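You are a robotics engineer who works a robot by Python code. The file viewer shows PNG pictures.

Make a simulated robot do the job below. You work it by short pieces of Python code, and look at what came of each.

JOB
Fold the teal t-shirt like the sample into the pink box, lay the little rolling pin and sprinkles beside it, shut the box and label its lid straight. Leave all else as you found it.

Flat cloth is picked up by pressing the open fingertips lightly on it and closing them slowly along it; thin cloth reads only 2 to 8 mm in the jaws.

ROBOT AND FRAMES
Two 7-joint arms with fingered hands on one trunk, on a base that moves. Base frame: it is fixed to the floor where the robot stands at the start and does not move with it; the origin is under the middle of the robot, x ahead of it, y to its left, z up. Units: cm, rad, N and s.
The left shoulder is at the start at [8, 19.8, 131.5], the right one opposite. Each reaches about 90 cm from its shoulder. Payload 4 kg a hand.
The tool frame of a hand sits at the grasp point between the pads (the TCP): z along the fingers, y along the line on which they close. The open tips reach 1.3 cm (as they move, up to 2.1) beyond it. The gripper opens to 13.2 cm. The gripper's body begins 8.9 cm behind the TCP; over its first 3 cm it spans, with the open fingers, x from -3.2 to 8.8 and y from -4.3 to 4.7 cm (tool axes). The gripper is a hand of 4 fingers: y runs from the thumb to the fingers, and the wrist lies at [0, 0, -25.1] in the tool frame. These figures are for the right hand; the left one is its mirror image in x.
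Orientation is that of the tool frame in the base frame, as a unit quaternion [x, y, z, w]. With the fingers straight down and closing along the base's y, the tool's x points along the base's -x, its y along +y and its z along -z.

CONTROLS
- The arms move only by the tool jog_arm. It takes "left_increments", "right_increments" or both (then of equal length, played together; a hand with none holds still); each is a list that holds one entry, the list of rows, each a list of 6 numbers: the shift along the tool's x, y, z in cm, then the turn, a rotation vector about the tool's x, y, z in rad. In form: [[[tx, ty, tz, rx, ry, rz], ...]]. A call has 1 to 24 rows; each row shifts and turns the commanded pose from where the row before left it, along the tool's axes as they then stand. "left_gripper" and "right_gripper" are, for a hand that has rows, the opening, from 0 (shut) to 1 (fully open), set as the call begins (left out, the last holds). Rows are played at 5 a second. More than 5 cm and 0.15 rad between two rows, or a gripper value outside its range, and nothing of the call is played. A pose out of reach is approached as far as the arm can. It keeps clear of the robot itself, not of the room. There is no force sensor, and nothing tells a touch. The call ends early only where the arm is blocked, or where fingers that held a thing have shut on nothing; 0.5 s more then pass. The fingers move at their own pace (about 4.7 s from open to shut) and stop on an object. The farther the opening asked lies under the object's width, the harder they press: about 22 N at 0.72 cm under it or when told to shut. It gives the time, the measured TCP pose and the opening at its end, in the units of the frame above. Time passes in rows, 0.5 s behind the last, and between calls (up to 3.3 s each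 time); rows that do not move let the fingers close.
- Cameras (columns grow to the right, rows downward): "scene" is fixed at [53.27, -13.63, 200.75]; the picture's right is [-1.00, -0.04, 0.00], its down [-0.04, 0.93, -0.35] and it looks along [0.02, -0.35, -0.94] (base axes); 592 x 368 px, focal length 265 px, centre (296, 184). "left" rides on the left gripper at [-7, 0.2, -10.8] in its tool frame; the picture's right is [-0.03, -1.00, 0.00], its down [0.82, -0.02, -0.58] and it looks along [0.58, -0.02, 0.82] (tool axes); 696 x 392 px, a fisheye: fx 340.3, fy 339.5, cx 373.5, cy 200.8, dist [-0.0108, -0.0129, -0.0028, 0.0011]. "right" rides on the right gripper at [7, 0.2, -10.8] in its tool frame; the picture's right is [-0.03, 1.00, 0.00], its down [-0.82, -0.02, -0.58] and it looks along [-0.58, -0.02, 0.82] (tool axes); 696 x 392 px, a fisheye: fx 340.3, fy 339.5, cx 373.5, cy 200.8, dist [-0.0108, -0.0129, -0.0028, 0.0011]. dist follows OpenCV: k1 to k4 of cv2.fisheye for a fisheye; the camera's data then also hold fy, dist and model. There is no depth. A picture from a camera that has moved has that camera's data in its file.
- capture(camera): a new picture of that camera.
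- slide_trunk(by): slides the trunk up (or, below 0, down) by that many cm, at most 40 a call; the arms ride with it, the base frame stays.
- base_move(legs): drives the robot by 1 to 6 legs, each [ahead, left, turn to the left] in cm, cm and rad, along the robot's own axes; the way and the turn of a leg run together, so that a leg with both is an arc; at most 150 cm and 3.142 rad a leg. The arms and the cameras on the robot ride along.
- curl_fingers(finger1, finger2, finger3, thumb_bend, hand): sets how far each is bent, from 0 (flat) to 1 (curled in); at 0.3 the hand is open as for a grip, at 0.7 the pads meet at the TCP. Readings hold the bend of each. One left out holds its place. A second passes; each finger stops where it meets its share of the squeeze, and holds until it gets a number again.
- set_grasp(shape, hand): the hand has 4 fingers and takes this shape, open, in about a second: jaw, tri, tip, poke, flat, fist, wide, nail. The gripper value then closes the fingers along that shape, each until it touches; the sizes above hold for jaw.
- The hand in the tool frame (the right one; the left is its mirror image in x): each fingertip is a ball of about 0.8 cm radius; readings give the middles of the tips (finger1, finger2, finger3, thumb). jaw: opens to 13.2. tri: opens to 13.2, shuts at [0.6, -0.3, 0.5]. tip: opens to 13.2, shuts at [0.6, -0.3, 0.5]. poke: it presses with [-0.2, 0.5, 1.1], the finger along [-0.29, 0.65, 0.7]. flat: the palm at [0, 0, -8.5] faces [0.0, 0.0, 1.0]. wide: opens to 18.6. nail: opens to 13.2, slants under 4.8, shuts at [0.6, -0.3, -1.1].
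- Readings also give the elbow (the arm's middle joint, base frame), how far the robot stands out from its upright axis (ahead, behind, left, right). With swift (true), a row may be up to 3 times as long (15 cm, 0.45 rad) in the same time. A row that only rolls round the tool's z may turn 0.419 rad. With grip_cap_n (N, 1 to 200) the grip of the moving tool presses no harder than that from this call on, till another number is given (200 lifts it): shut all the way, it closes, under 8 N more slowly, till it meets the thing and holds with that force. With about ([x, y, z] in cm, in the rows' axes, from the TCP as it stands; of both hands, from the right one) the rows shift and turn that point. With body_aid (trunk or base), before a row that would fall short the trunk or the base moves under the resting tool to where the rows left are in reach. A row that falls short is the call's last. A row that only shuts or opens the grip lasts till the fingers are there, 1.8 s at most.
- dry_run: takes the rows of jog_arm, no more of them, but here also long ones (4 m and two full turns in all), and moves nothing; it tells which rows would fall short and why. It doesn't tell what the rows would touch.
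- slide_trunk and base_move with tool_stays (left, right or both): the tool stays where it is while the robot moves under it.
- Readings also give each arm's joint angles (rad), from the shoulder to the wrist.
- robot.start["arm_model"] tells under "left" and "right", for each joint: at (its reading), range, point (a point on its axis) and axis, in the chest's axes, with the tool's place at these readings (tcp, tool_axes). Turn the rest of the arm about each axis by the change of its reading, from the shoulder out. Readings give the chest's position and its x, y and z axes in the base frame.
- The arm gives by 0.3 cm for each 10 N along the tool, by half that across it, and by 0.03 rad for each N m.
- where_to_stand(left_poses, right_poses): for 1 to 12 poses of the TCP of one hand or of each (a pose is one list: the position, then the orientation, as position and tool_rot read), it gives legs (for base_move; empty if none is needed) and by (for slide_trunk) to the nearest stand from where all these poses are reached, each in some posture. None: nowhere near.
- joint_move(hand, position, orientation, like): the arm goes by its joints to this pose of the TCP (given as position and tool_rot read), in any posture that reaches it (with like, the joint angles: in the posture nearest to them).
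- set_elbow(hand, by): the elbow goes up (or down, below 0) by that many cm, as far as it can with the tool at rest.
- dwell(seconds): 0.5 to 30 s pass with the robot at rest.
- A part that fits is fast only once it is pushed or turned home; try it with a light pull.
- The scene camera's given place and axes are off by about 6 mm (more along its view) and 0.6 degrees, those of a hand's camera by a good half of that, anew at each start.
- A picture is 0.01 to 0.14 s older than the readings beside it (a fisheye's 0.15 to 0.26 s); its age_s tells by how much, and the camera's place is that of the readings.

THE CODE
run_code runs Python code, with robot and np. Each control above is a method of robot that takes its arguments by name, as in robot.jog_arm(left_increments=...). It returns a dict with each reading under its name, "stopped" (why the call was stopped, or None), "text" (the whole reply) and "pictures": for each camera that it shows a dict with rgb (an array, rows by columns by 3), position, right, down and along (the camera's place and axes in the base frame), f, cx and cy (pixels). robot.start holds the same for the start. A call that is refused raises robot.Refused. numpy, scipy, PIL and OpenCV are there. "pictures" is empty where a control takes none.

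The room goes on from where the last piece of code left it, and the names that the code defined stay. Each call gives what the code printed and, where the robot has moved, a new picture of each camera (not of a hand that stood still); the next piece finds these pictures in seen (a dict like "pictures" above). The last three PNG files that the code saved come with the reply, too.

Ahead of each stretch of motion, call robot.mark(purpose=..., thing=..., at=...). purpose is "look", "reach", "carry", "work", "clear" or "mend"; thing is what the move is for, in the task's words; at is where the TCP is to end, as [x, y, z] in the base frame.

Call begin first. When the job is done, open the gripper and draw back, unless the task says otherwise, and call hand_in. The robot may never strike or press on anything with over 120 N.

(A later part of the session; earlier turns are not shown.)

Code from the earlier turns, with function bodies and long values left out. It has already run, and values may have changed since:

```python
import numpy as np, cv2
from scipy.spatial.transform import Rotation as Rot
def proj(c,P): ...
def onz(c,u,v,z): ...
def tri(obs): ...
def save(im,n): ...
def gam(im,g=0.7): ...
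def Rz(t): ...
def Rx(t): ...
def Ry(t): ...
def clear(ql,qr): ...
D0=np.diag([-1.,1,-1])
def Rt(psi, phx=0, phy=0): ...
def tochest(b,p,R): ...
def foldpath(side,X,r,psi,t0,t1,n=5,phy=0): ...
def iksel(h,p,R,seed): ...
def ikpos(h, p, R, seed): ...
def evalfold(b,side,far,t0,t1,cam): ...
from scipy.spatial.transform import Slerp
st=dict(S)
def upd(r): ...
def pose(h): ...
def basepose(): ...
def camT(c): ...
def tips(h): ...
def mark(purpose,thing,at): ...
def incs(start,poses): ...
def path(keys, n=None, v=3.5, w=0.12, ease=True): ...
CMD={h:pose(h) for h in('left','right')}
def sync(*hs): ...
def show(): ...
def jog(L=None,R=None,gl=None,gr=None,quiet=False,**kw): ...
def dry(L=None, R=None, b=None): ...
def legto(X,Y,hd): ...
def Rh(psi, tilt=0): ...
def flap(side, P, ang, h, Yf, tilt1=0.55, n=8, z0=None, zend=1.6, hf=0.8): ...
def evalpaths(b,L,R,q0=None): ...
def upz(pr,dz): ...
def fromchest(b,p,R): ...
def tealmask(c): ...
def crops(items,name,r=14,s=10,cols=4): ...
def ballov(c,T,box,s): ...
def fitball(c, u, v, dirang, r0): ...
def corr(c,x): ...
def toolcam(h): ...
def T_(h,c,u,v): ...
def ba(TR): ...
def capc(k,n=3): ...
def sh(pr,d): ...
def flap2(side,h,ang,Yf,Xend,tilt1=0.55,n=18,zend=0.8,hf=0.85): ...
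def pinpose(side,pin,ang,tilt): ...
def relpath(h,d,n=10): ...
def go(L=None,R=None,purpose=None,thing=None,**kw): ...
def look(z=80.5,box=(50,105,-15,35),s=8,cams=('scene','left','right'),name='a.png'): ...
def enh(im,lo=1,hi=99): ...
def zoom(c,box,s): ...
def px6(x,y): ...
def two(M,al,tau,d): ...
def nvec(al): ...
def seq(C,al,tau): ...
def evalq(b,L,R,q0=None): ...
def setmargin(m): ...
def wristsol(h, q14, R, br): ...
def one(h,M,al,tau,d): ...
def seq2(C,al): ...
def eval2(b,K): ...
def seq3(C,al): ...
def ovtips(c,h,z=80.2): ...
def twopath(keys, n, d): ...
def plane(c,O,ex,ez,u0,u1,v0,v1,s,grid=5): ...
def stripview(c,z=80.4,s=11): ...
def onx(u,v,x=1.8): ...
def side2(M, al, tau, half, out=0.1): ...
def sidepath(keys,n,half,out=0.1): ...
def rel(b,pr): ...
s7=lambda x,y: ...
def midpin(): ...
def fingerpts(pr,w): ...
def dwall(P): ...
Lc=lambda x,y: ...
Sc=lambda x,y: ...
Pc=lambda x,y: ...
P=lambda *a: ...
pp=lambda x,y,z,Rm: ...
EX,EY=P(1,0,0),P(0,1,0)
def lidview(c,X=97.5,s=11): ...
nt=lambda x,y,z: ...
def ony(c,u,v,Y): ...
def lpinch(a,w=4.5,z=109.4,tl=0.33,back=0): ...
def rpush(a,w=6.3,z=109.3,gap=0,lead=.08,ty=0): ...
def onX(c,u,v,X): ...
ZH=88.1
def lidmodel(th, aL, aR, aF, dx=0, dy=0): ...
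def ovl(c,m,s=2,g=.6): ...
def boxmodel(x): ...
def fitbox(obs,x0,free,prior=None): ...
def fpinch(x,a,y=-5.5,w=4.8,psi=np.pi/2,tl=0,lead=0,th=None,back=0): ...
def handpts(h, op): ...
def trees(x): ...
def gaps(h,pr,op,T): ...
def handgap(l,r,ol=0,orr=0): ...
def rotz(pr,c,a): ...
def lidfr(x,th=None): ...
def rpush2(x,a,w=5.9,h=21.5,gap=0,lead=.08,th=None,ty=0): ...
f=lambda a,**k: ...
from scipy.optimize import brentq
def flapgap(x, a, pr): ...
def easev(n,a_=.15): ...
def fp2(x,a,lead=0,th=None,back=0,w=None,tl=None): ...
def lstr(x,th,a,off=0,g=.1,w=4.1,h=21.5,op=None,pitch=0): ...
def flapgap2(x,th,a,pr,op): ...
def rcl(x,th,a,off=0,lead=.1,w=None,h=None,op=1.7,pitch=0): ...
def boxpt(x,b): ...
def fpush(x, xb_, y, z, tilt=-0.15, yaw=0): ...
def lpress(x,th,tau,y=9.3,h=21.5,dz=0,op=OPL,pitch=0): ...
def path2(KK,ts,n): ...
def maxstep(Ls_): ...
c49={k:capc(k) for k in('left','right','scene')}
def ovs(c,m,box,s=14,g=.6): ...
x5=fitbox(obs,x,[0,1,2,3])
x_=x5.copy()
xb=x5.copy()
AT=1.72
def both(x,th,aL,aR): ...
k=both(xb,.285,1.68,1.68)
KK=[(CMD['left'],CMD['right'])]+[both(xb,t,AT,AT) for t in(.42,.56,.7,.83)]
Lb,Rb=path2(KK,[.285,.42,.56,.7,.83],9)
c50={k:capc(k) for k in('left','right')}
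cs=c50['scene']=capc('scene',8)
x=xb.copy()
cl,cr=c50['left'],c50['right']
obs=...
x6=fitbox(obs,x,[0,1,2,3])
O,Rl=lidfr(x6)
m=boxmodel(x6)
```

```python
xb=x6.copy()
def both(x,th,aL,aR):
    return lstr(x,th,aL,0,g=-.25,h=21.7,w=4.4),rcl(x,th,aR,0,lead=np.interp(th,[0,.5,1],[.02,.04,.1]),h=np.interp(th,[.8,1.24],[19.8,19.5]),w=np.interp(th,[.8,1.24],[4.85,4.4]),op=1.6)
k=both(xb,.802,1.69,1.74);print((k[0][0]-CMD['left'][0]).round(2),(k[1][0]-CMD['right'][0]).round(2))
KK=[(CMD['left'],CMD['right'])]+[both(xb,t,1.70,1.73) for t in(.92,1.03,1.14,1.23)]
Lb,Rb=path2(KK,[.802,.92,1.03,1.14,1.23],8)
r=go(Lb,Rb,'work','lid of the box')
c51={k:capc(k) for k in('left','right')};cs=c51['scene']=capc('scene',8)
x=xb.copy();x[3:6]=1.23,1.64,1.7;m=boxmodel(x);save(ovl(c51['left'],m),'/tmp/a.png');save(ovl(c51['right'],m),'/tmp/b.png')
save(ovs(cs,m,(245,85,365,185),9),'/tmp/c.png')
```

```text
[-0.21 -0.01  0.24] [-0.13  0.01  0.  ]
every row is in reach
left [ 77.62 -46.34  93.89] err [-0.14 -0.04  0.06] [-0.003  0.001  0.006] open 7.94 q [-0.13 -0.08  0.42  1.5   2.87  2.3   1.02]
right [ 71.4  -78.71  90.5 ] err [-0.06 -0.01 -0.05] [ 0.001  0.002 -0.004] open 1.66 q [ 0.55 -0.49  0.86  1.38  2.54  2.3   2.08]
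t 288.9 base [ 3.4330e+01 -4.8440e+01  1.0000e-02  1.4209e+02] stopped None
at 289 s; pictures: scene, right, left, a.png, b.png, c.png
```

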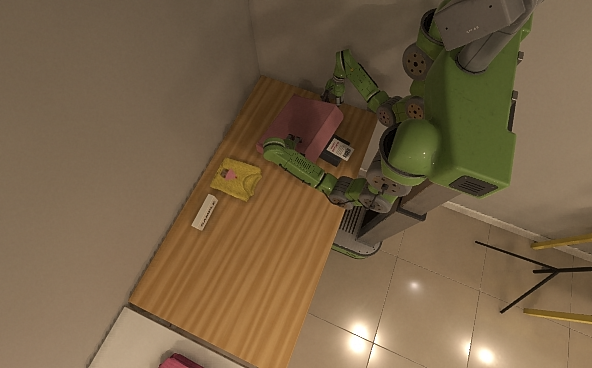

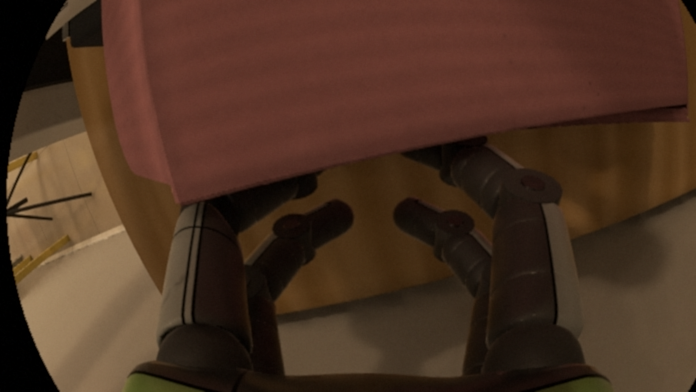

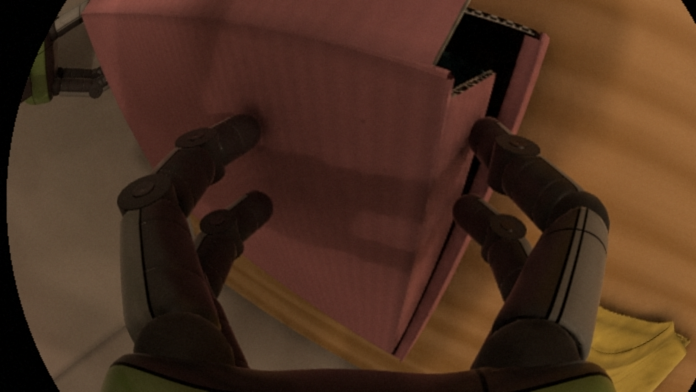

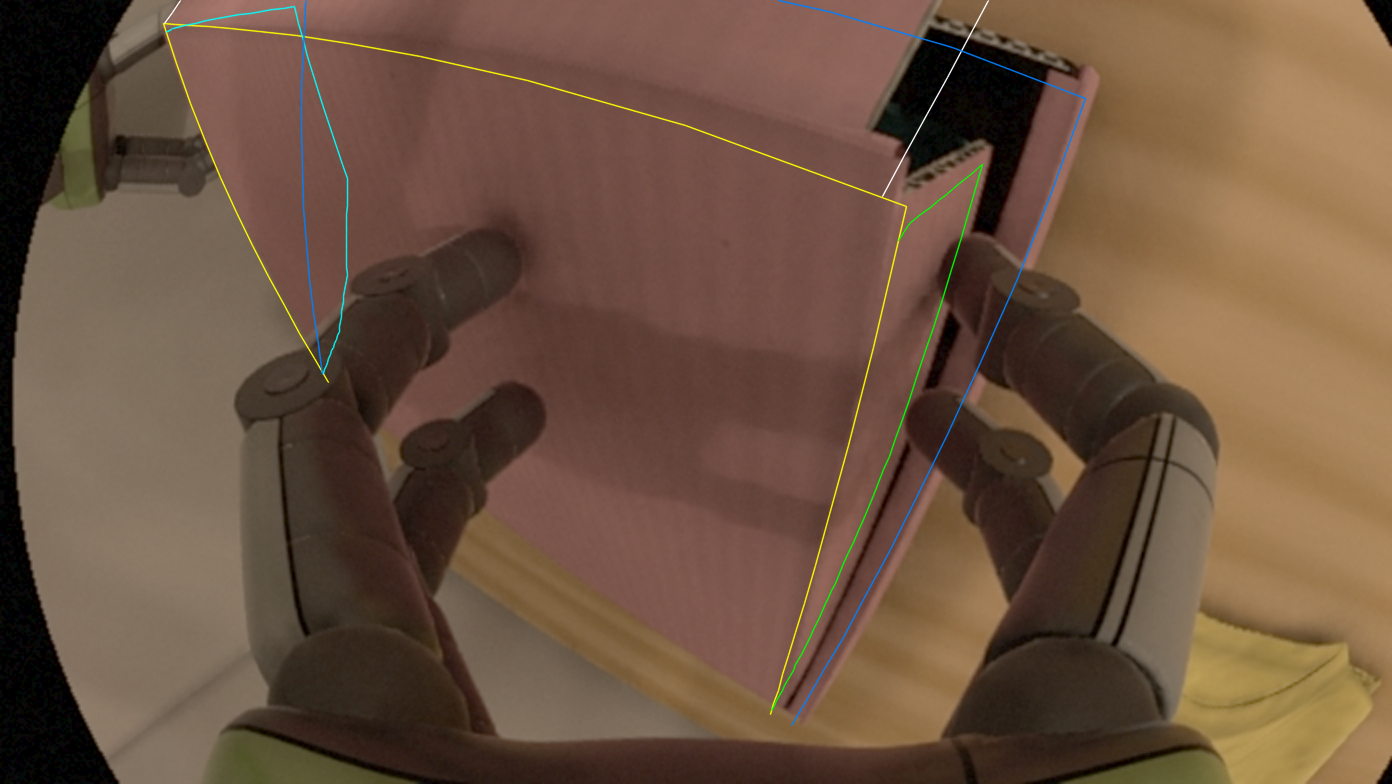

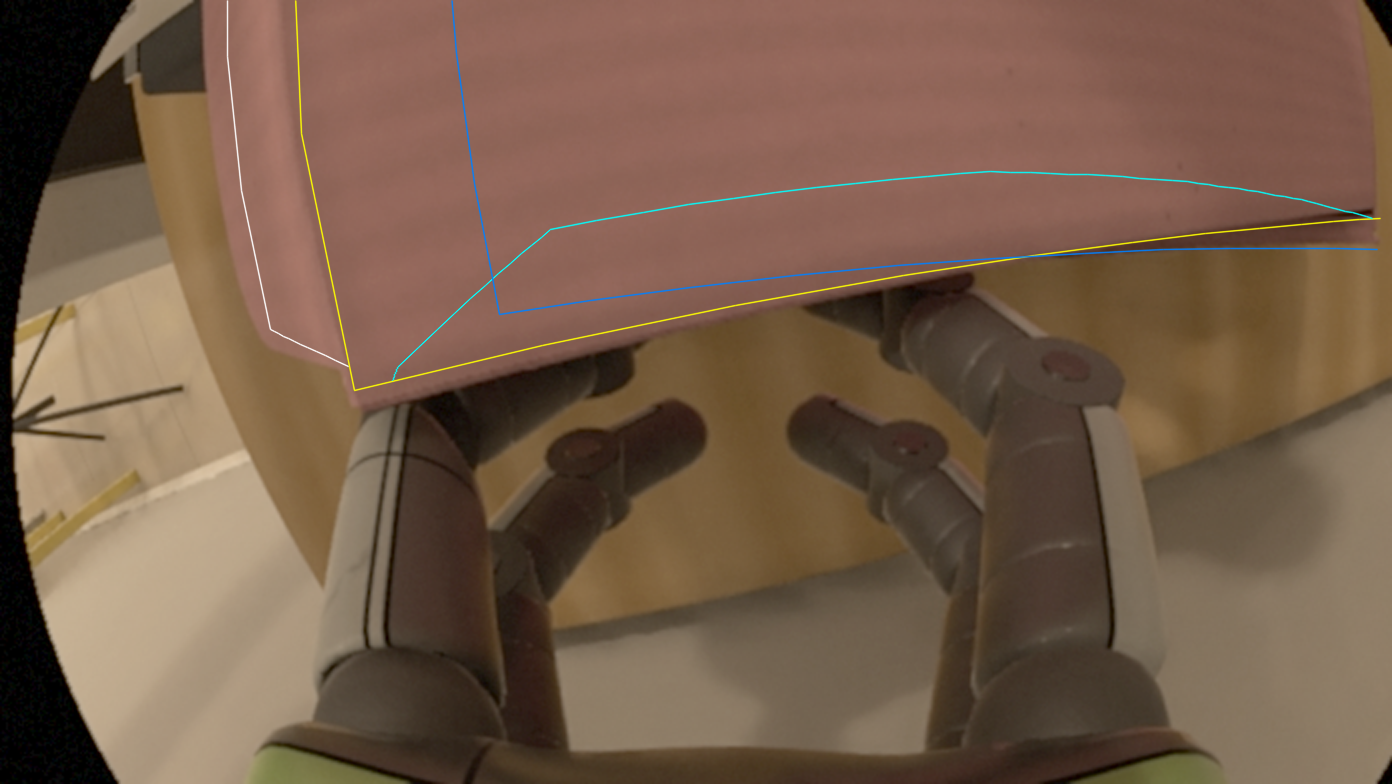

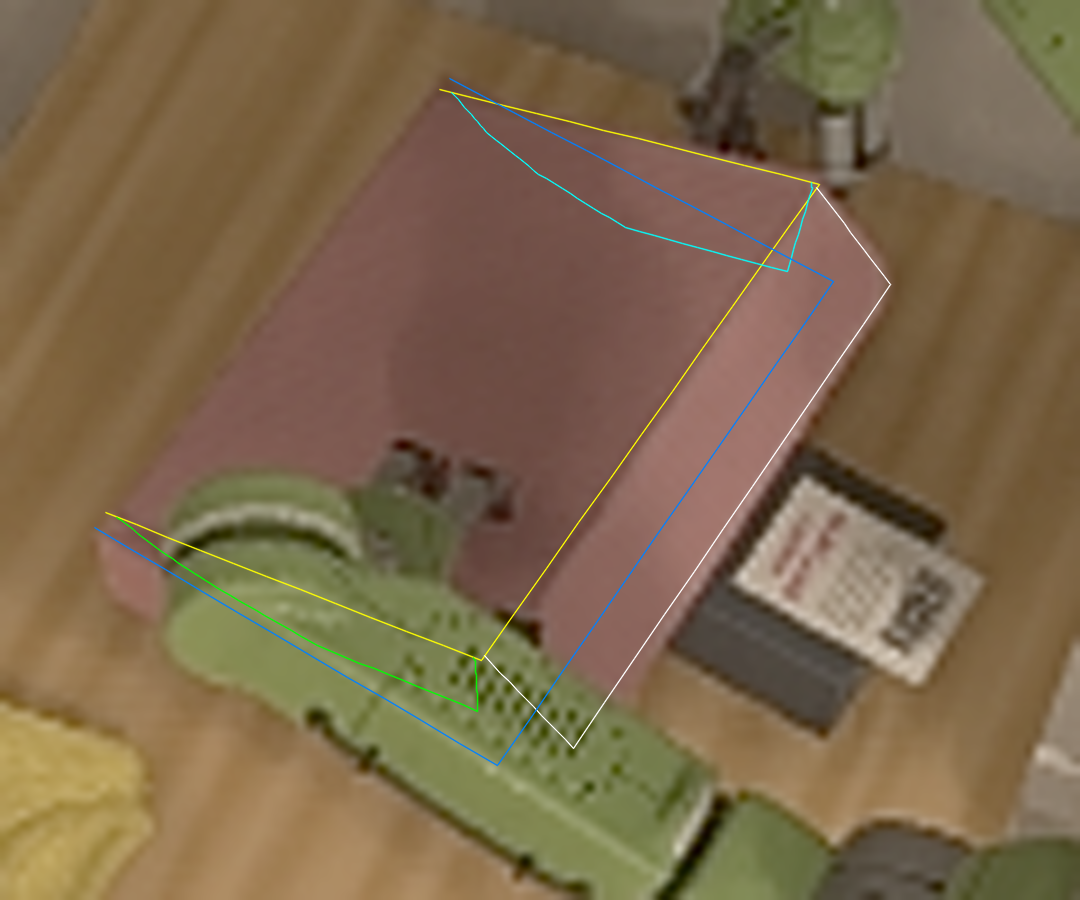

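```python
cl,cr=c51['left'],c51['right']
obs=[(cl,'lid',1,903/2,160/2),(cl,'rim',1,1098/2,72/2),(cl,'rim',0,808/2,718/2),(cl,'lid',2,166/2,25/2),(cr,'lid',2,355/2,405/2),(cr,'rim',3,1377/2,243/2),(cr,'lid',(2,3),850/2,298/2),(cr,'F',(1,2),205/2,100/2),
(cs,'lid',2,245+818/9-.5,85+182/9-.5),(cs,'lid',3,245+440/9-.5,85+92/9-.5),(cs,'F',(1,2),245+790/9-.5,85+448/9-.5)]
for LL_,BD in[(25.8,26.1),(26.1,26.5),(26.4,26.8)]:
    x7=fitbox(obs,x,[0,1,2,3,6])
print(tri([(cl,166/2,25/2),(cr,355/2,405/2),(cs,245+818/9-.5,85+182/9-.5)]))
print(onz(cl,1098/2,72/2,88).round(2),onz(cl,808/2,718/2,88).round(2),onz(cl,930/2,20/2,88).round(2),onz(cr,1377/2,243/2,88).round(2))
LL_,BD=26.1,26.5;x7=fitbox(obs,x,[0,1,2,3,6]);xb=x7.copy()
O,Rl=lidfr(xb);pr=pose('left');print([(Rl.T@(pr[0]+pr[1]@np.array(t)-O)).round(2) for t in st['left_fingertips']])
for b in[(26,-48.44,.01,142),(22,-48.44,.01,142),(22,-48.44,.01,136),(18,-48.44,.01,136)]:
    print(b)
    y=-4
    Lq=[CMD['left']]+[lpress(xb,1.23,t) for t in(.3,.15)]+[lpress(xb,t,.15) for t in(1.23,1.23,1.23,1.4,1.57)]
    Rq=[sh(CMD['right'],(b[0]-34.3,-2,3)),fpush(xb,-31,-20,95,yaw=-.8),fpush(xb,-32,y-5,94,yaw=-.3),fpush(xb,-31.5,y,93.5),fpush(xb,-28,y,92),fpush(xb,-25.6,y,91),fpush(xb,-25.6,y,89.6),fpush(xb,-28,y,89.6)]
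    r=dry(Lq,Rq,b=np.array(b))
```

```text
fit [ 94.224 -62.836  -0.155   1.225   1.64    1.7     0.982   0.   ] res [-0.4 -0.3 -7.  -0.2 -4.6  1.6 -2.9 -0.6 -0.  -0.  -0.2 -0.6  3.7 -0.
  0.3 -0.2 -0.2  0.   0.3]
fit [ 94.535 -62.932  -0.157   1.231   1.64    1.7     0.974   0.   ] res [-0.3 -0.  -6.8 -1.2 -6.1  3.1 -2.5 -1.  -0.2 -0.2  2.1  0.1  3.2 -0.
  0.4 -0.1 -0.7 -0.3  0.2]
fit [ 94.846 -62.979  -0.157   1.235   1.64    1.7     0.971   0.   ] res [-0.3 -0.1 -6.9 -1.  -7.   4.7 -2.5 -1.  -0.3 -0.2  4.5  0.1  3.  -0.
  0.4 -0.1 -1.2 -0.5  0.2]
(array([ 67.7 , -75.73,  96.63]), [np.float64(0.14), np.float64(0.18), np.float64(0.06)])
[ 71.13 -40.8   88.  ] [ 96.43 -44.78  88.  ] [ 70.66 -44.82  88.  ] [ 91.48 -80.56  88.  ]
fit [ 94.535 -62.932  -0.157   1.231   1.64    1.7     0.974   0.   ] res [-0.3 -0.  -6.8 -1.2 -6.1  3.1 -2.5 -1.  -0.2 -0.2  2.1  0.1  3.2 -0.
  0.4 -0.1 -0.7 -0.3  0.2]
[array([ 0.81,  9.17, 21.66]), array([ 1.65,  9.75, 18.31]), array([-3.46, 17.64, 18.19]), array([-4.32, 17.29, 21.76])]
(26, -48.44, 0.01, 142)
left hand would fall short: row 1 (row 1: joint 5 at its end (1 is at the shoulder); short by 2.0 cm and 0.0 rad; another posture of the arm reaches the last pose; with body_aid the robot looks for a place from which the rows are in reach)
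(22, -48.44, 0.01, 142)
left hand would fall short: row 1, 2 (row 1: joint 5 at its end (1 is at the shoulder); short by 6.2 cm and 0.0 rad; another posture of the arm reaches the last pose; with body_aid the robot looks for a place from which the rows are in reach)
(22, -48.44, 0.01, 136)
right hand would fall short: row 2 (row 2: the arm would meet the robot's body; short by 1.0 cm and 0.209 rad; another posture of the arm reaches the last pose; with body_aid the robot looks for a place from which the rows are in reach)
(18, -48.44, 0.01, 136)
left hand would fall short: row 1 (row 1: joint 5 at its end (1 is at the shoulder); short by 0.8 cm and 0.0 rad; another posture of the arm reaches the last pose; with body_aid the robot looks for a place from which the rows are in reach)
at 289 s; pictures: scene
```

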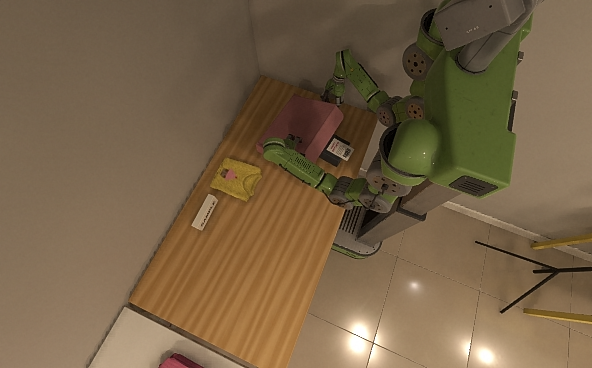

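```python
pr=CMD['left'];Btip=pr[0]+pr[1]@P(-1.8,4.8,.5)
def ltip(B,R,op=8.0): return (B-R@P(-1.8,op/2+.8,.5),R)
Rup=Rz(xb[2])@Rt(np.pi,0.02,0);mid=Slerp([0,1],Rot.from_matrix([pr[1],Rup]));ey=Rz(xb[2])@EY
L=path([pr,ltip(Btip+ey*.45,mid(.1).as_matrix()),ltip(Btip+ey*.45,Rup)],9,v=.4,w=.14)
p0=CMD['right'];Rf=fpush(xb,-31,0,94)[1];midr=Slerp([0,1],Rot.from_matrix([p0[1],Rf]))
Rr=path([p0,(p0[0]-ey*1.2+P(0,0,.3),p0[1]),(p0[0]-ey*4+P(0,0,3.5),midr(.2).as_matrix()),(p0[0]-ey*6+P(-.5,0,5.5),midr(.48).as_matrix())],9,v=1.2,w=.14)
print(maxstep([pr]+L),maxstep([p0]+Rr));x=xb.copy();x[4:6]=1.57;T=trees(x)
for l,r_ in zip(L,Rr): print(l[0].round(1),gaps('left',l,8,T),r_[0].round(1),gaps('right',r_,1.7,T))
r=dry(L,Rr)
```

```text
(0.08544369863588412, np.float64(0.5037687023293774)) (0.15536092138460342, np.float64(1.4566257539188048))
[ 77.8 -46.2  93.9] {'lid': -0.2, 'L': -0.2, 'R': 23.8, 'F': 3.5} [ 71.4 -79.1  90.6] {'lid': 0.8, 'L': 31.0, 'R': -0.6, 'F': 1.1}
[ 77.9 -45.8  94. ] {'lid': -0.2, 'L': 0.2, 'R': 24.0, 'F': 3.4} [ 71.2 -80.1  90.9] {'lid': 1.7, 'L': 32.0, 'R': 0.4, 'F': 1.8}
[ 78.  -45.8  94.2] {'lid': -0.2, 'L': 0.5, 'R': 23.9, 'F': 3.4} [ 71.1 -81.   91.8] {'lid': 2.0, 'L': 32.8, 'R': 1.6, 'F': 3.0}
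[ 78.2 -45.8  94.5] {'lid': -0.3, 'L': 0.7, 'R': 23.8, 'F': 3.4} [ 71.  -81.9  93. ] {'lid': 2.3, 'L': 33.7, 'R': 2.1, 'F': 4.0}
[ 78.3 -45.7  94.9] {'lid': -0.4, 'L': 1.0, 'R': 23.7, 'F': 3.4} [ 70.8 -82.6  94. ] {'lid': 2.6, 'L': 34.5, 'R': 2.6, 'F': 5.0}
[ 78.4 -45.7  95.3] {'lid': -0.4, 'L': 1.2, 'R': 23.6, 'F': 3.4} [ 70.6 -83.3  94.8] {'lid': 2.9, 'L': 35.3, 'R': 2.9, 'F': 5.9}
[ 78.5 -45.7  95.8] {'lid': -0.4, 'L': 1.4, 'R': 23.6, 'F': 3.4} [ 70.4 -84.   95.4] {'lid': 3.3, 'L': 36.2, 'R': 3.3, 'F': 6.3}
[ 78.7 -45.7  96.3] {'lid': -0.3, 'L': 1.5, 'R': 23.6, 'F': 3.4} [ 70.1 -84.5  95.9] {'lid': 3.6, 'L': 37.0, 'R': 3.6, 'F': 6.2}
[ 78.7 -45.7  96.4] {'lid': -0.2, 'L': 1.6, 'R': 23.6, 'F': 3.4} [ 70.  -84.6  96. ] {'lid': 3.7, 'L': 37.0, 'R': 3.7, 'F': 6.2}
every row is in reach
at 289 s; pictures: scene
```

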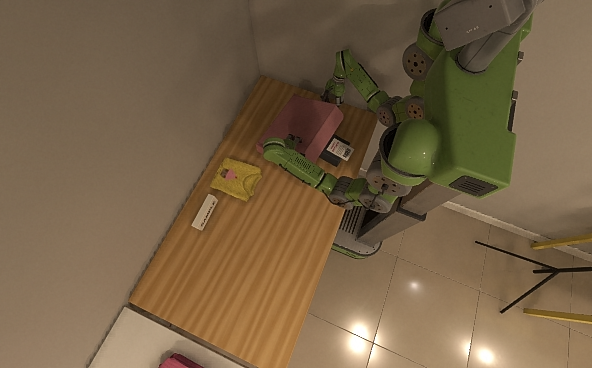

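```python
L=path([pr]+[ltip(Btip+ey*.45,mid(t).as_matrix()) for t in(.1,.3,.55,.8,1)],10,v=.4,w=.14)
Rr=path([p0,(p0[0]-ey*1.2+P(0,0,.3),p0[1]),(p0[0]-ey*4+P(0,0,3.5),midr(.2).as_matrix()),(p0[0]-ey*6+P(-.5,0,5.5),midr(.48).as_matrix())],10,v=1.2,w=.14)
print(maxstep([p0]+Rr))
r=go(L,Rr,'clear','side flaps of the lid')
c52={k:capc(k) for k in('left','right')};cs=c52['scene']=capc('scene',8)
m=boxmodel(x);save(ovl(c52['left'],m),'/tmp/a.png');save(ovl(c52['right'],m),'/tmp/b.png')
save(ovs(cs,m,(245,85,365,185),9),'/tmp/c.png')
```

```text
(0.1398248292461428, np.float64(1.2953464674280895))
every row is in reach
left [ 78.54 -45.78  96.45] err [-0.16 -0.04  0.03] [-0.001 -0.001  0.002] open 7.84 q [-0.44 -0.1   0.67  1.4   2.13  2.56  0.82]
right [ 70.03 -84.56  96.07] err [0.01 0.07 0.02] [-0.002 -0.     0.001] open 1.54 q [ 0.62 -0.62  1.16  1.31  2.34  2.4   1.1 ]
t 291.5 base [ 3.4330e+01 -4.8440e+01  1.0000e-02  1.4209e+02] stopped None
at 292 s; pictures: scene, right, left, a.png, b.png, c.png
```

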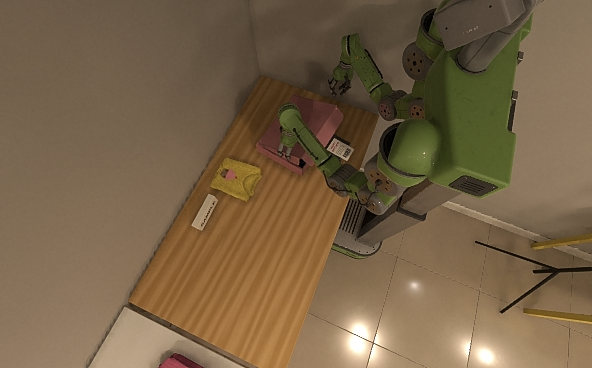

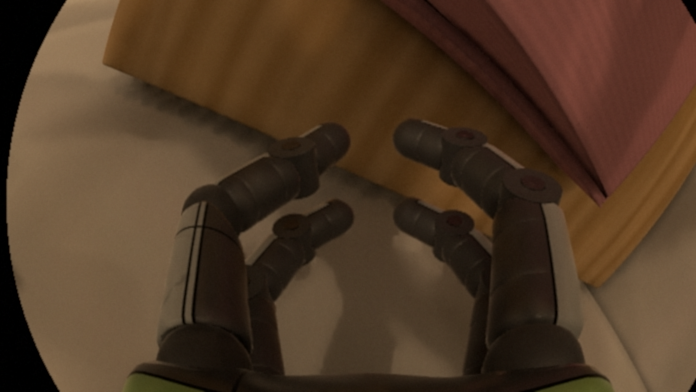

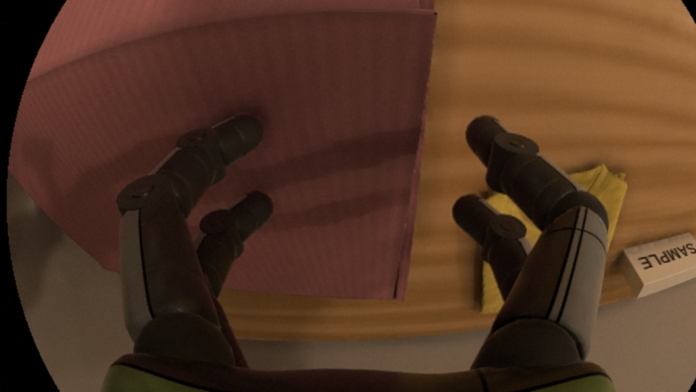

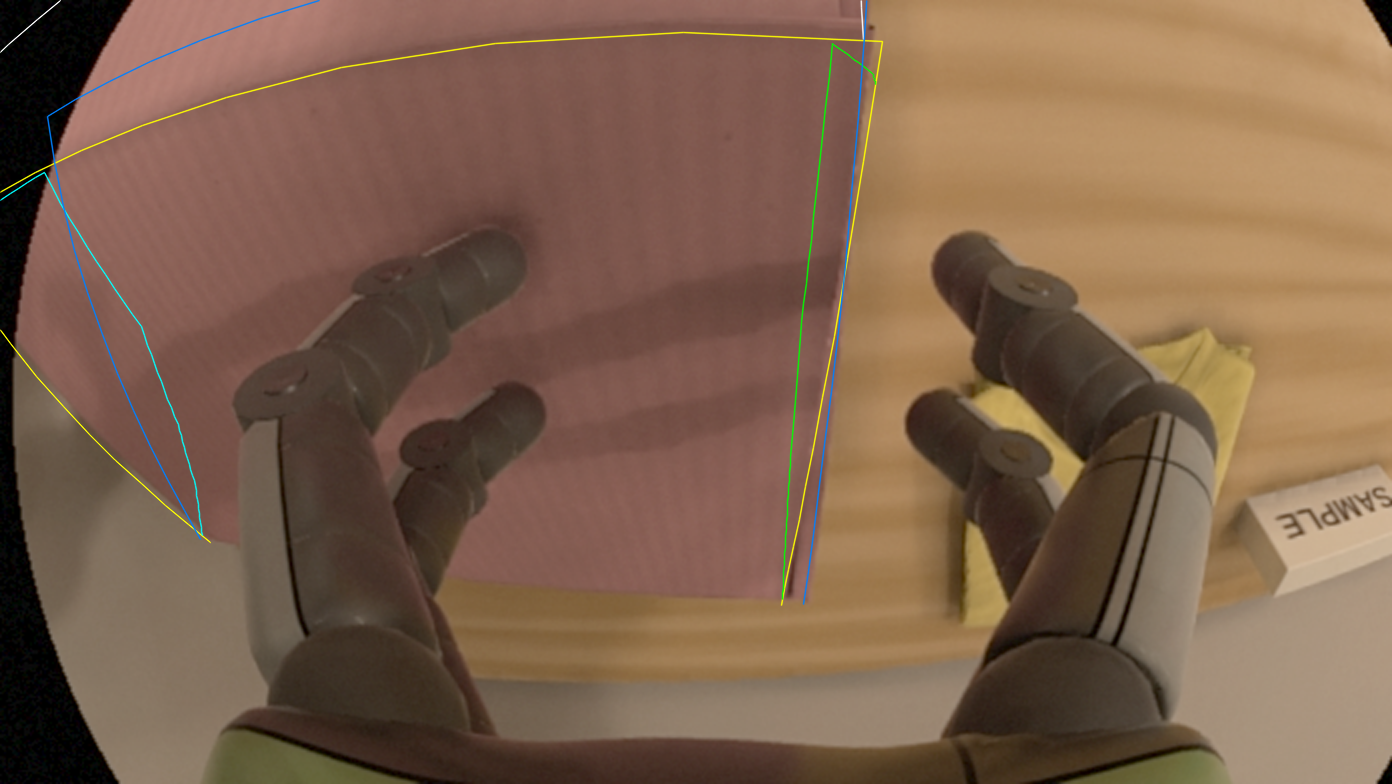

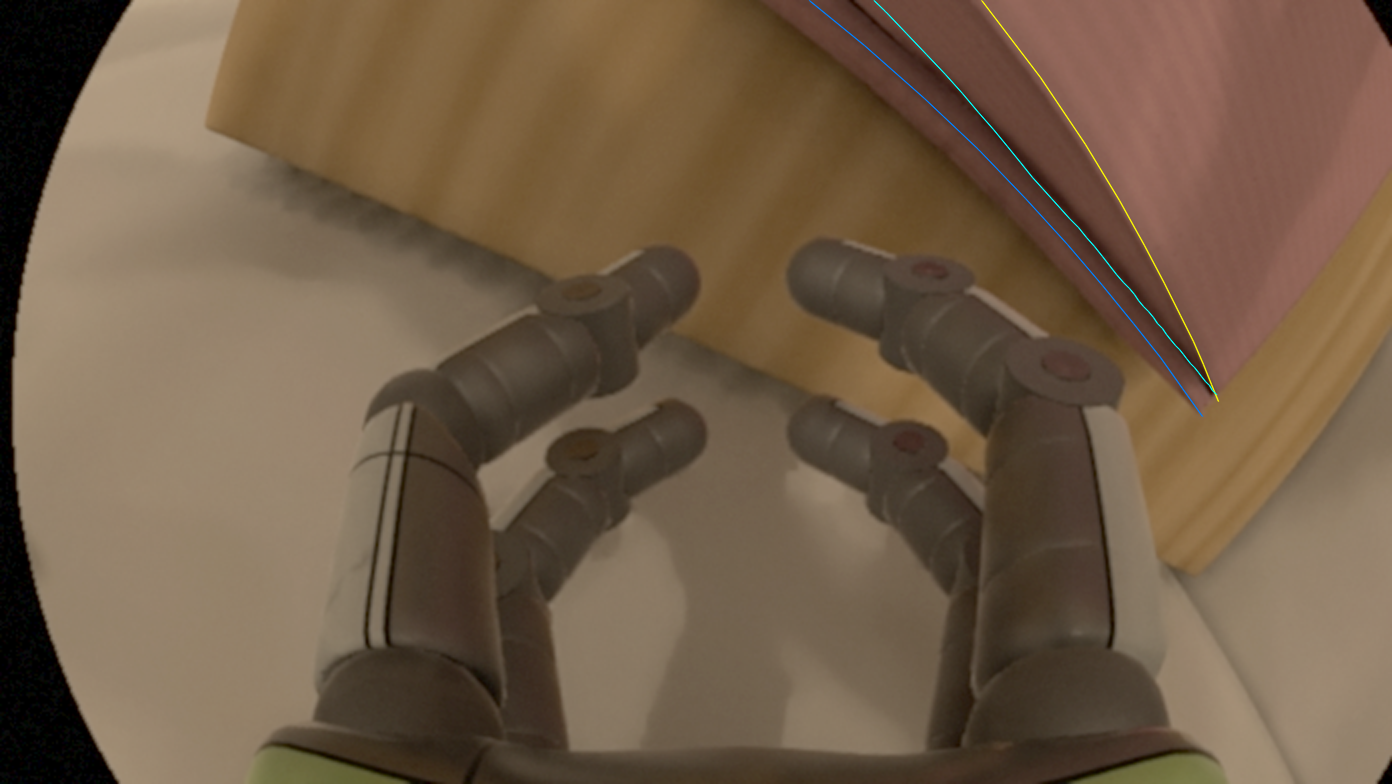

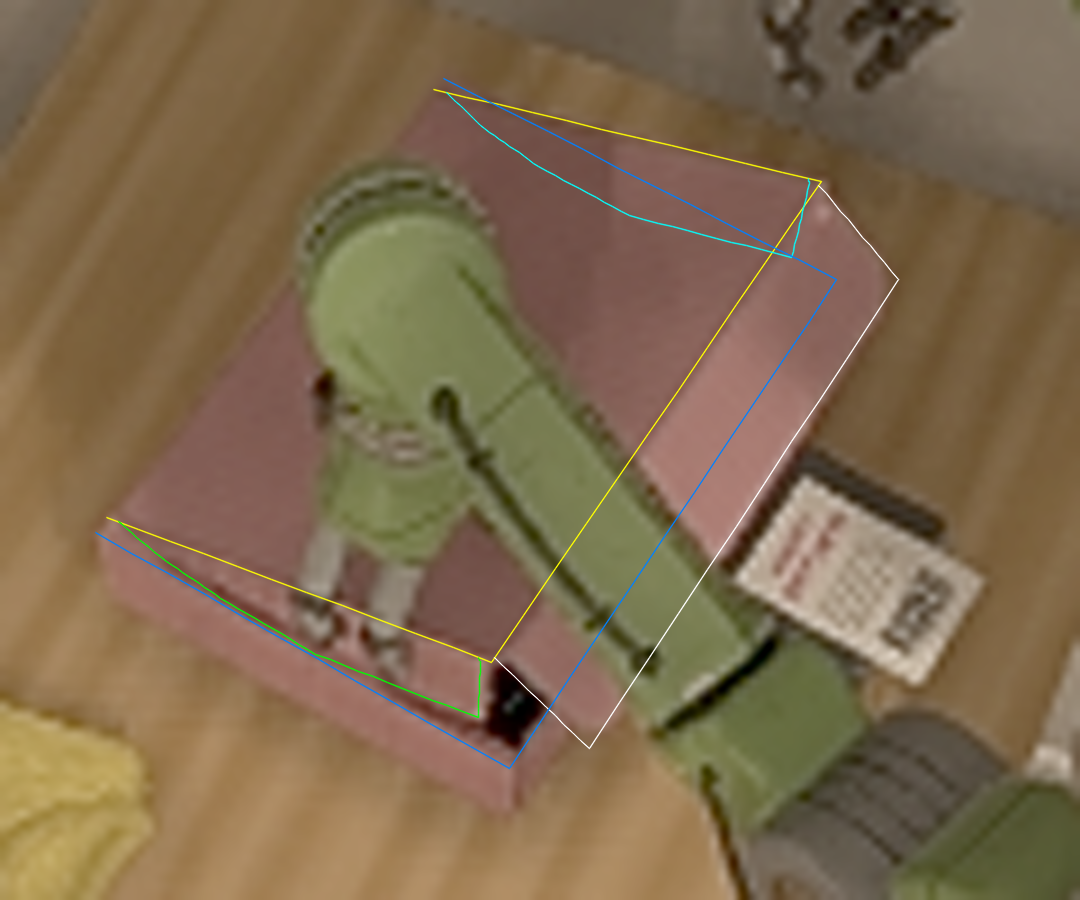

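```python
O,Rl=lidfr(xb);pr=CMD['left'];Bl=Rl.T@(pr[0]+pr[1]@P(-1.8,4.8,.5)-O);print(Bl)
def lhold(x,th,dz=0):
    O,Rl=lidfr(x,th);return ltip(O+Rl@Bl+P(0,0,dz),Rup)
for bx_ in(25.5,23.5):
    b=np.array((bx_,-48.44,.01,142.1));print(b);y=1
    Lq=[CMD['left']]*6+[lhold(xb,t) for t in(1.3,1.4,1.57)]
    Rq=[sh(CMD['right'],(b[0]-34.3,0,0)),fpush(xb,-33,-18,96,yaw=-.4),fpush(xb,-33,y-7,95,yaw=-.1),fpush(xb,-32,y,93.5),fpush(xb,-28,y,92),fpush(xb,-25.6,y,91),fpush(xb,-25.6,y,89.9),fpush(xb,-25.6,y,89.6),fpush(xb,-29,y,90.5)]
    r=dry(Lq,Rq,b=b);print([handgap(l,r_,8,1.7) for l,r_ in zip(Lq,Rq)])
for uv in[(476,242),(556,270),(522,312),(531,246),(524,311)]: print(onz(cs,*uv,0).round(0))
```

```text
[ 0.76064155  9.70145567 21.61225702]
[ 2.550e+01 -4.844e+01  1.000e-02  1.421e+02]
every row is in reach
[28.8, 22.3, 14.4, 10.7, 7.6, 5.4, 4.9, 4.2, 7.0]
[ 2.350e+01 -4.844e+01  1.000e-02  1.421e+02]
every row is in reach
[29.6, 22.3, 14.4, 10.7, 7.6, 5.4, 4.9, 4.2, 7.0]
[-61. -74.   0.]
[-118.  -76.    0.]
[-99. -38.   0.]
[-100.  -87.    0.]
[-100.  -39.    0.]
at 292 s; pictures: scene
```

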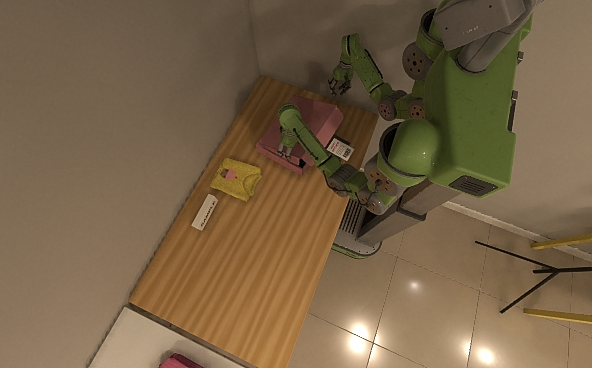

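```python
mark('reach','front flap of the lid',CMD['right'][0]+P(-9.8,0,0))
pl0=pose('left')
r=upd(robot.base_move(legs=[legto(24.5,-48.44,.01)],tool_stays='left'));print(r['stopped']);show();print((pose('left')[0]-pl0[0]).round(2))
c53={k:capc(k) for k in('left','right')};cs=c53['scene']=capc('scene',8)
save(ovl(c53['left'],m),'/tmp/a.png');save(ovl(c53['right'],m),'/tmp/b.png')
save(ovs(cs,m,(245,85,365,185),9),'/tmp/c.png')
```

```text
None
left [ 78.65 -45.83  96.36] err [-0.04 -0.08 -0.06] [-0.001 -0.001  0.004] open 7.94 q [-0.35  0.3   0.46  1.11  2.28  2.36  0.88]
right [ 60.33 -84.53  96.09] err [-9.69  0.09  0.04] [-0.002 -0.     0.001] open 1.54 q [ 0.62 -0.62  1.16  1.31  2.34  2.4   1.1 ]
t 293.9 base [ 2.4630e+01 -4.8450e+01  1.0000e-02  1.4209e+02] stopped None
[ 0.11 -0.04 -0.09]
at 294 s; pictures: scene, right, a.png, b.png, c.png
```

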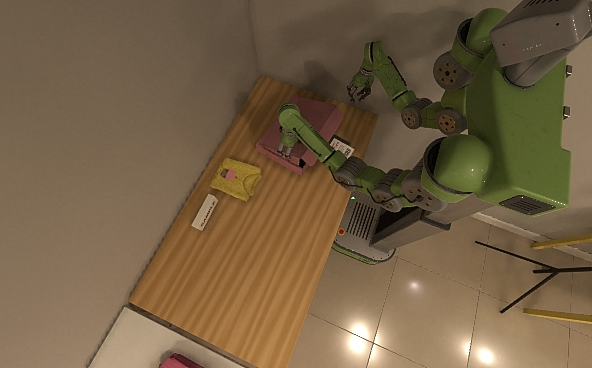

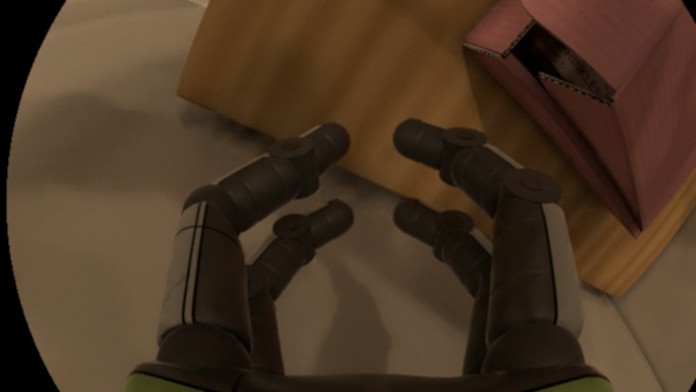

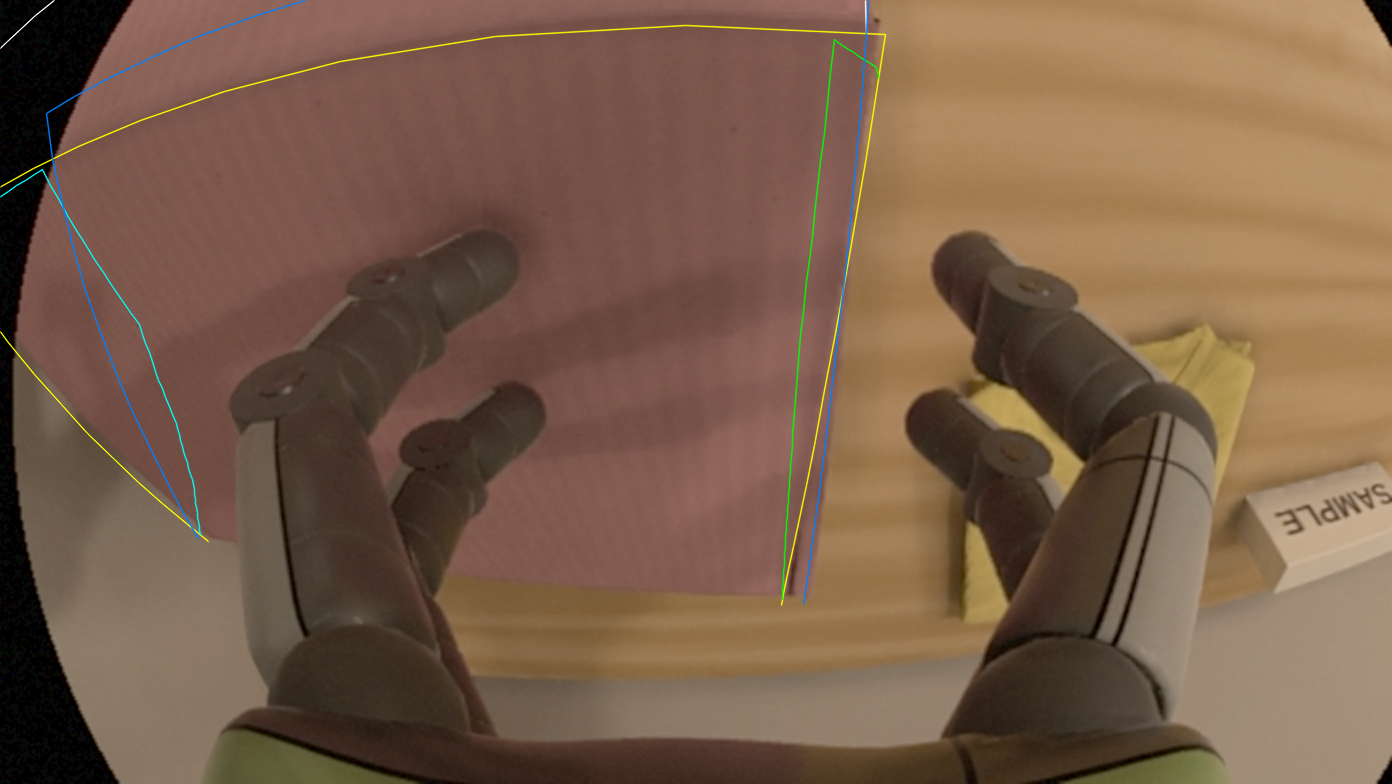

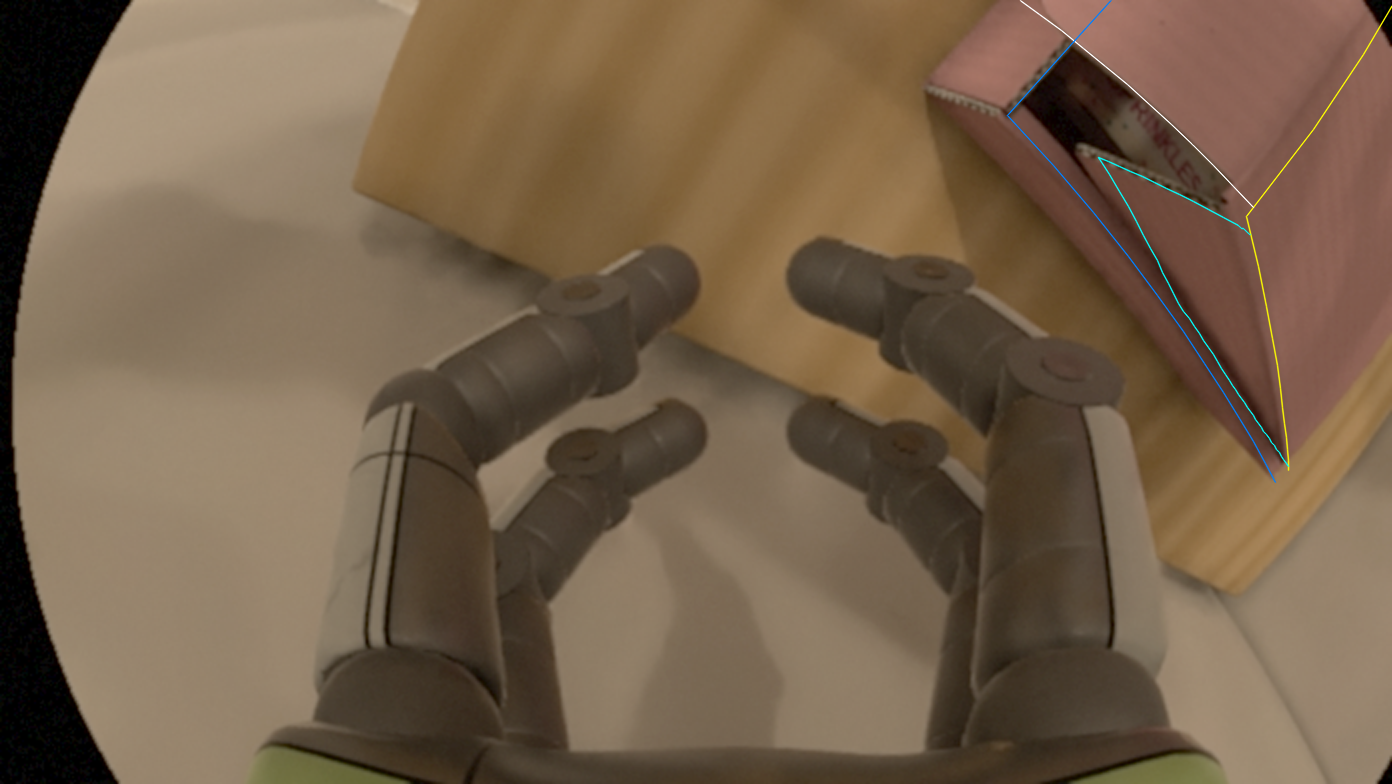

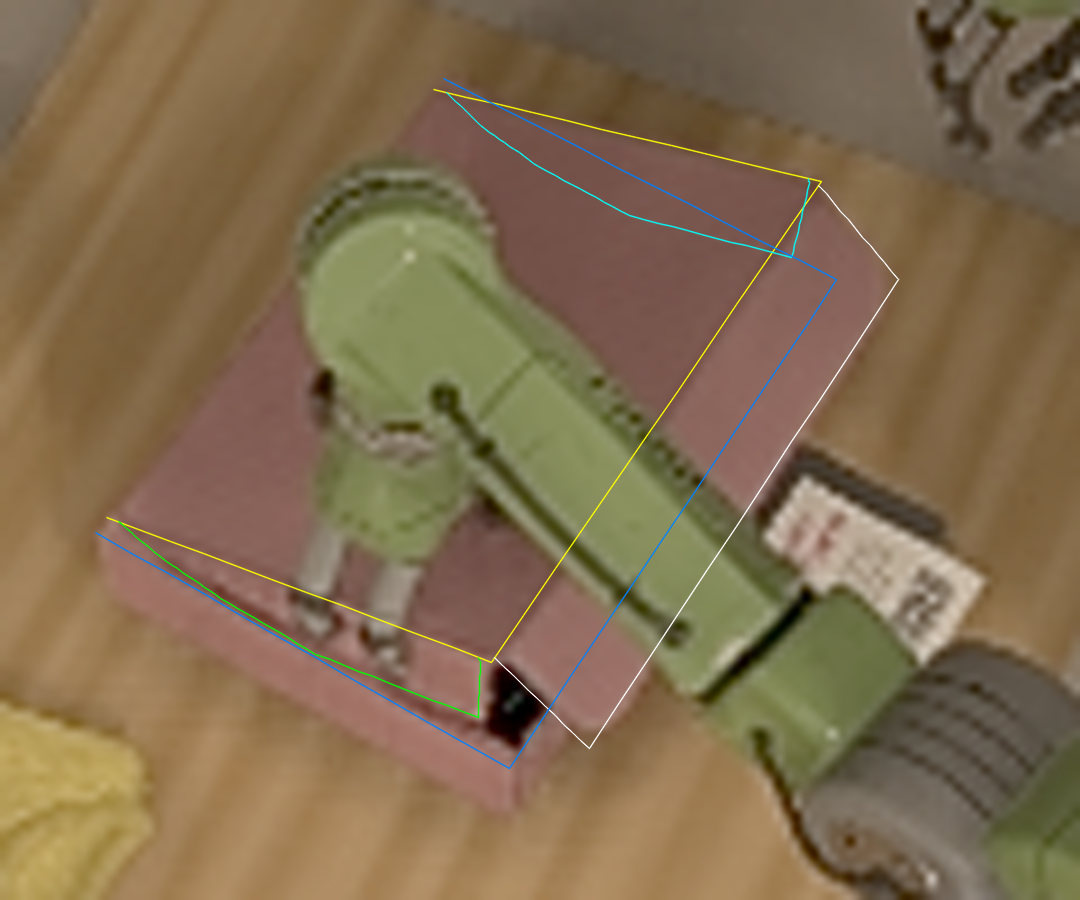

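```python
CMD['right']=pose('right');LL_,BD=26.35,26.8
def fpush(x,xb_,y,z,tilt=-.1,yaw=0):
    R=Rz(x[2]+yaw)@Ry(tilt)@D0;p=boxpt(x,(xb_-1.0,y,z-ZH))+R[:,0]*1.8
    return (p-R[:,2]*.5,R)
p0=CMD['right'];YF=1.0
ks=[p0,fpush(xb,-32.5,-17,96,yaw=-.3),fpush(xb,-32,-7,95.4,yaw=-.03),fpush(xb,-30.8,YF,94.8)]
Rr=path(ks,v=3.5,w=.13);x=xb.copy();x[4:7]=1.55,1.55,.97;T=trees(x)
for r_ in Rr: print(r_[0].round(1),gaps('right',r_,1.7,T))
r=go(None,Rr,'reach','front flap of the lid')
c54={k:capc(k) for k in('left','right')};cs=c54['scene']=capc('scene',8)
m=boxmodel(x);save(ovl(c54['right'],m),'/tmp/b.png')
```

```text
[ 60.  -84.2  96.1] {'lid': 5.6, 'L': 38.1, 'R': 6.3, 'F': 5.3}
[ 59.2 -83.   96.2] {'lid': 5.7, 'L': 37.0, 'R': 6.5, 'F': 4.5}
[ 58.2 -80.9  96.3] {'lid': 4.9, 'L': 35.1, 'R': 5.8, 'F': 3.7}
[ 57.5 -78.4  96.3] {'lid': 4.8, 'L': 33.1, 'R': 5.8, 'F': 2.6}
[ 57.2 -75.8  96.3] {'lid': 5.8, 'L': 30.9, 'R': 6.7, 'F': 2.4}
[ 57.2 -72.9  96.3] {'lid': 6.6, 'L': 28.5, 'R': 8.3, 'F': 2.9}
[ 57.7 -69.6  96.1] {'lid': 7.0, 'L': 25.2, 'R': 9.0, 'F': 2.9}
[ 58.6 -66.   95.8] {'lid': 7.0, 'L': 21.6, 'R': 9.3, 'F': 2.6}
[ 59.5 -62.6  95.6] {'lid': 6.9, 'L': 18.4, 'R': 10.6, 'F': 2.3}
[ 60.5 -59.4  95.3] {'lid': 6.4, 'L': 15.3, 'R': 12.4, 'F': 1.8}
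[ 61.2 -57.4  95.2] {'lid': 6.1, 'L': 13.3, 'R': 13.8, 'F': 1.4}
[ 61.5 -56.7  95.1] {'lid': 6.0, 'L': 12.6, 'R': 14.3, 'F': 1.3}
every row is in reach
time: 295.7
left_position: [58.47, -70.0, 96.31]
left_tool_rot: [0.969, -0.248, -0.002, 0.01]
left_opening: 7.94
left_shape: jaw
left_bend: [0.46, 0.46, 0.46, 0.46]
left_fingertips: [[-1.8, 4.81, 0.5], [1.78, 4.77, 0.48], [1.82, -4.63, 0.53], [-1.96, -4.72, 0.51]]
left_joint angles: [-0.354, 0.262, 0.538, 1.059, 2.288, 2.349, 0.894]
left_elbow: [35.1, -50.0, 116.4]
right_position: [27.28, -96.41, 96.26]
right_tool_rot: [0.552, 0.833, 0.026, 0.019]
right_opening: 1.54
right_shape: jaw
right_bend: [0.65, 0.65, 0.65, 0.66]
right_fingertips: [[1.8, 1.6, 0.47], [-1.76, 1.52, 0.54], [-1.88, -1.63, 0.56], [1.8, -1.6, 0.58]]
right_joint angles: [0.538, -0.709, 1.056, 1.574, 2.271, 2.433, 0.956]
right_elbow: [6.3, -73.8, 114.4]
right joints allow a turn about the tool's z of: [2.269, -0.175]
trunk travel left (down, up): [-82.7, 1.3]
robot x, y, heading: [6.66, -53.95, -0.335]
stands out: [60.0, 28.0, 28.0, 40.0]
chest position: [6.78, -54.22, 141.7]
chest axes: [[0.9439, -0.3302, -0.0026], [0.3302, 0.9439, 0.0014], [0.002, -0.0021, 1.0]]
stopped in row 5 (right hand): the arm was blocked (arm near the robot's body); the commanded pose is now the measured one
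left [ 78.84 -45.86  96.31] err [ 0.14 -0.12 -0.11] [-0.001 -0.001  0.004] open 7.94 q [-0.35  0.26  0.54  1.06  2.29  2.35  0.89]
right [ 58.52 -81.33  96.26] err [ -2.94 -24.63   1.14] [ 0.104  0.056 -0.662] open 1.54 q [ 0.54 -0.71  1.06  1.57  2.27  2.43  0.96]
t 295.7 base [ 2.466e+01 -4.844e+01  1.000e-02  1.417e+02] stopped stopped in row 5 (right hand): the arm was blocked (arm near the robot's body); the commanded pose is now the measured one
SHORT
at 296 s; pictures: scene, right, b.png
```

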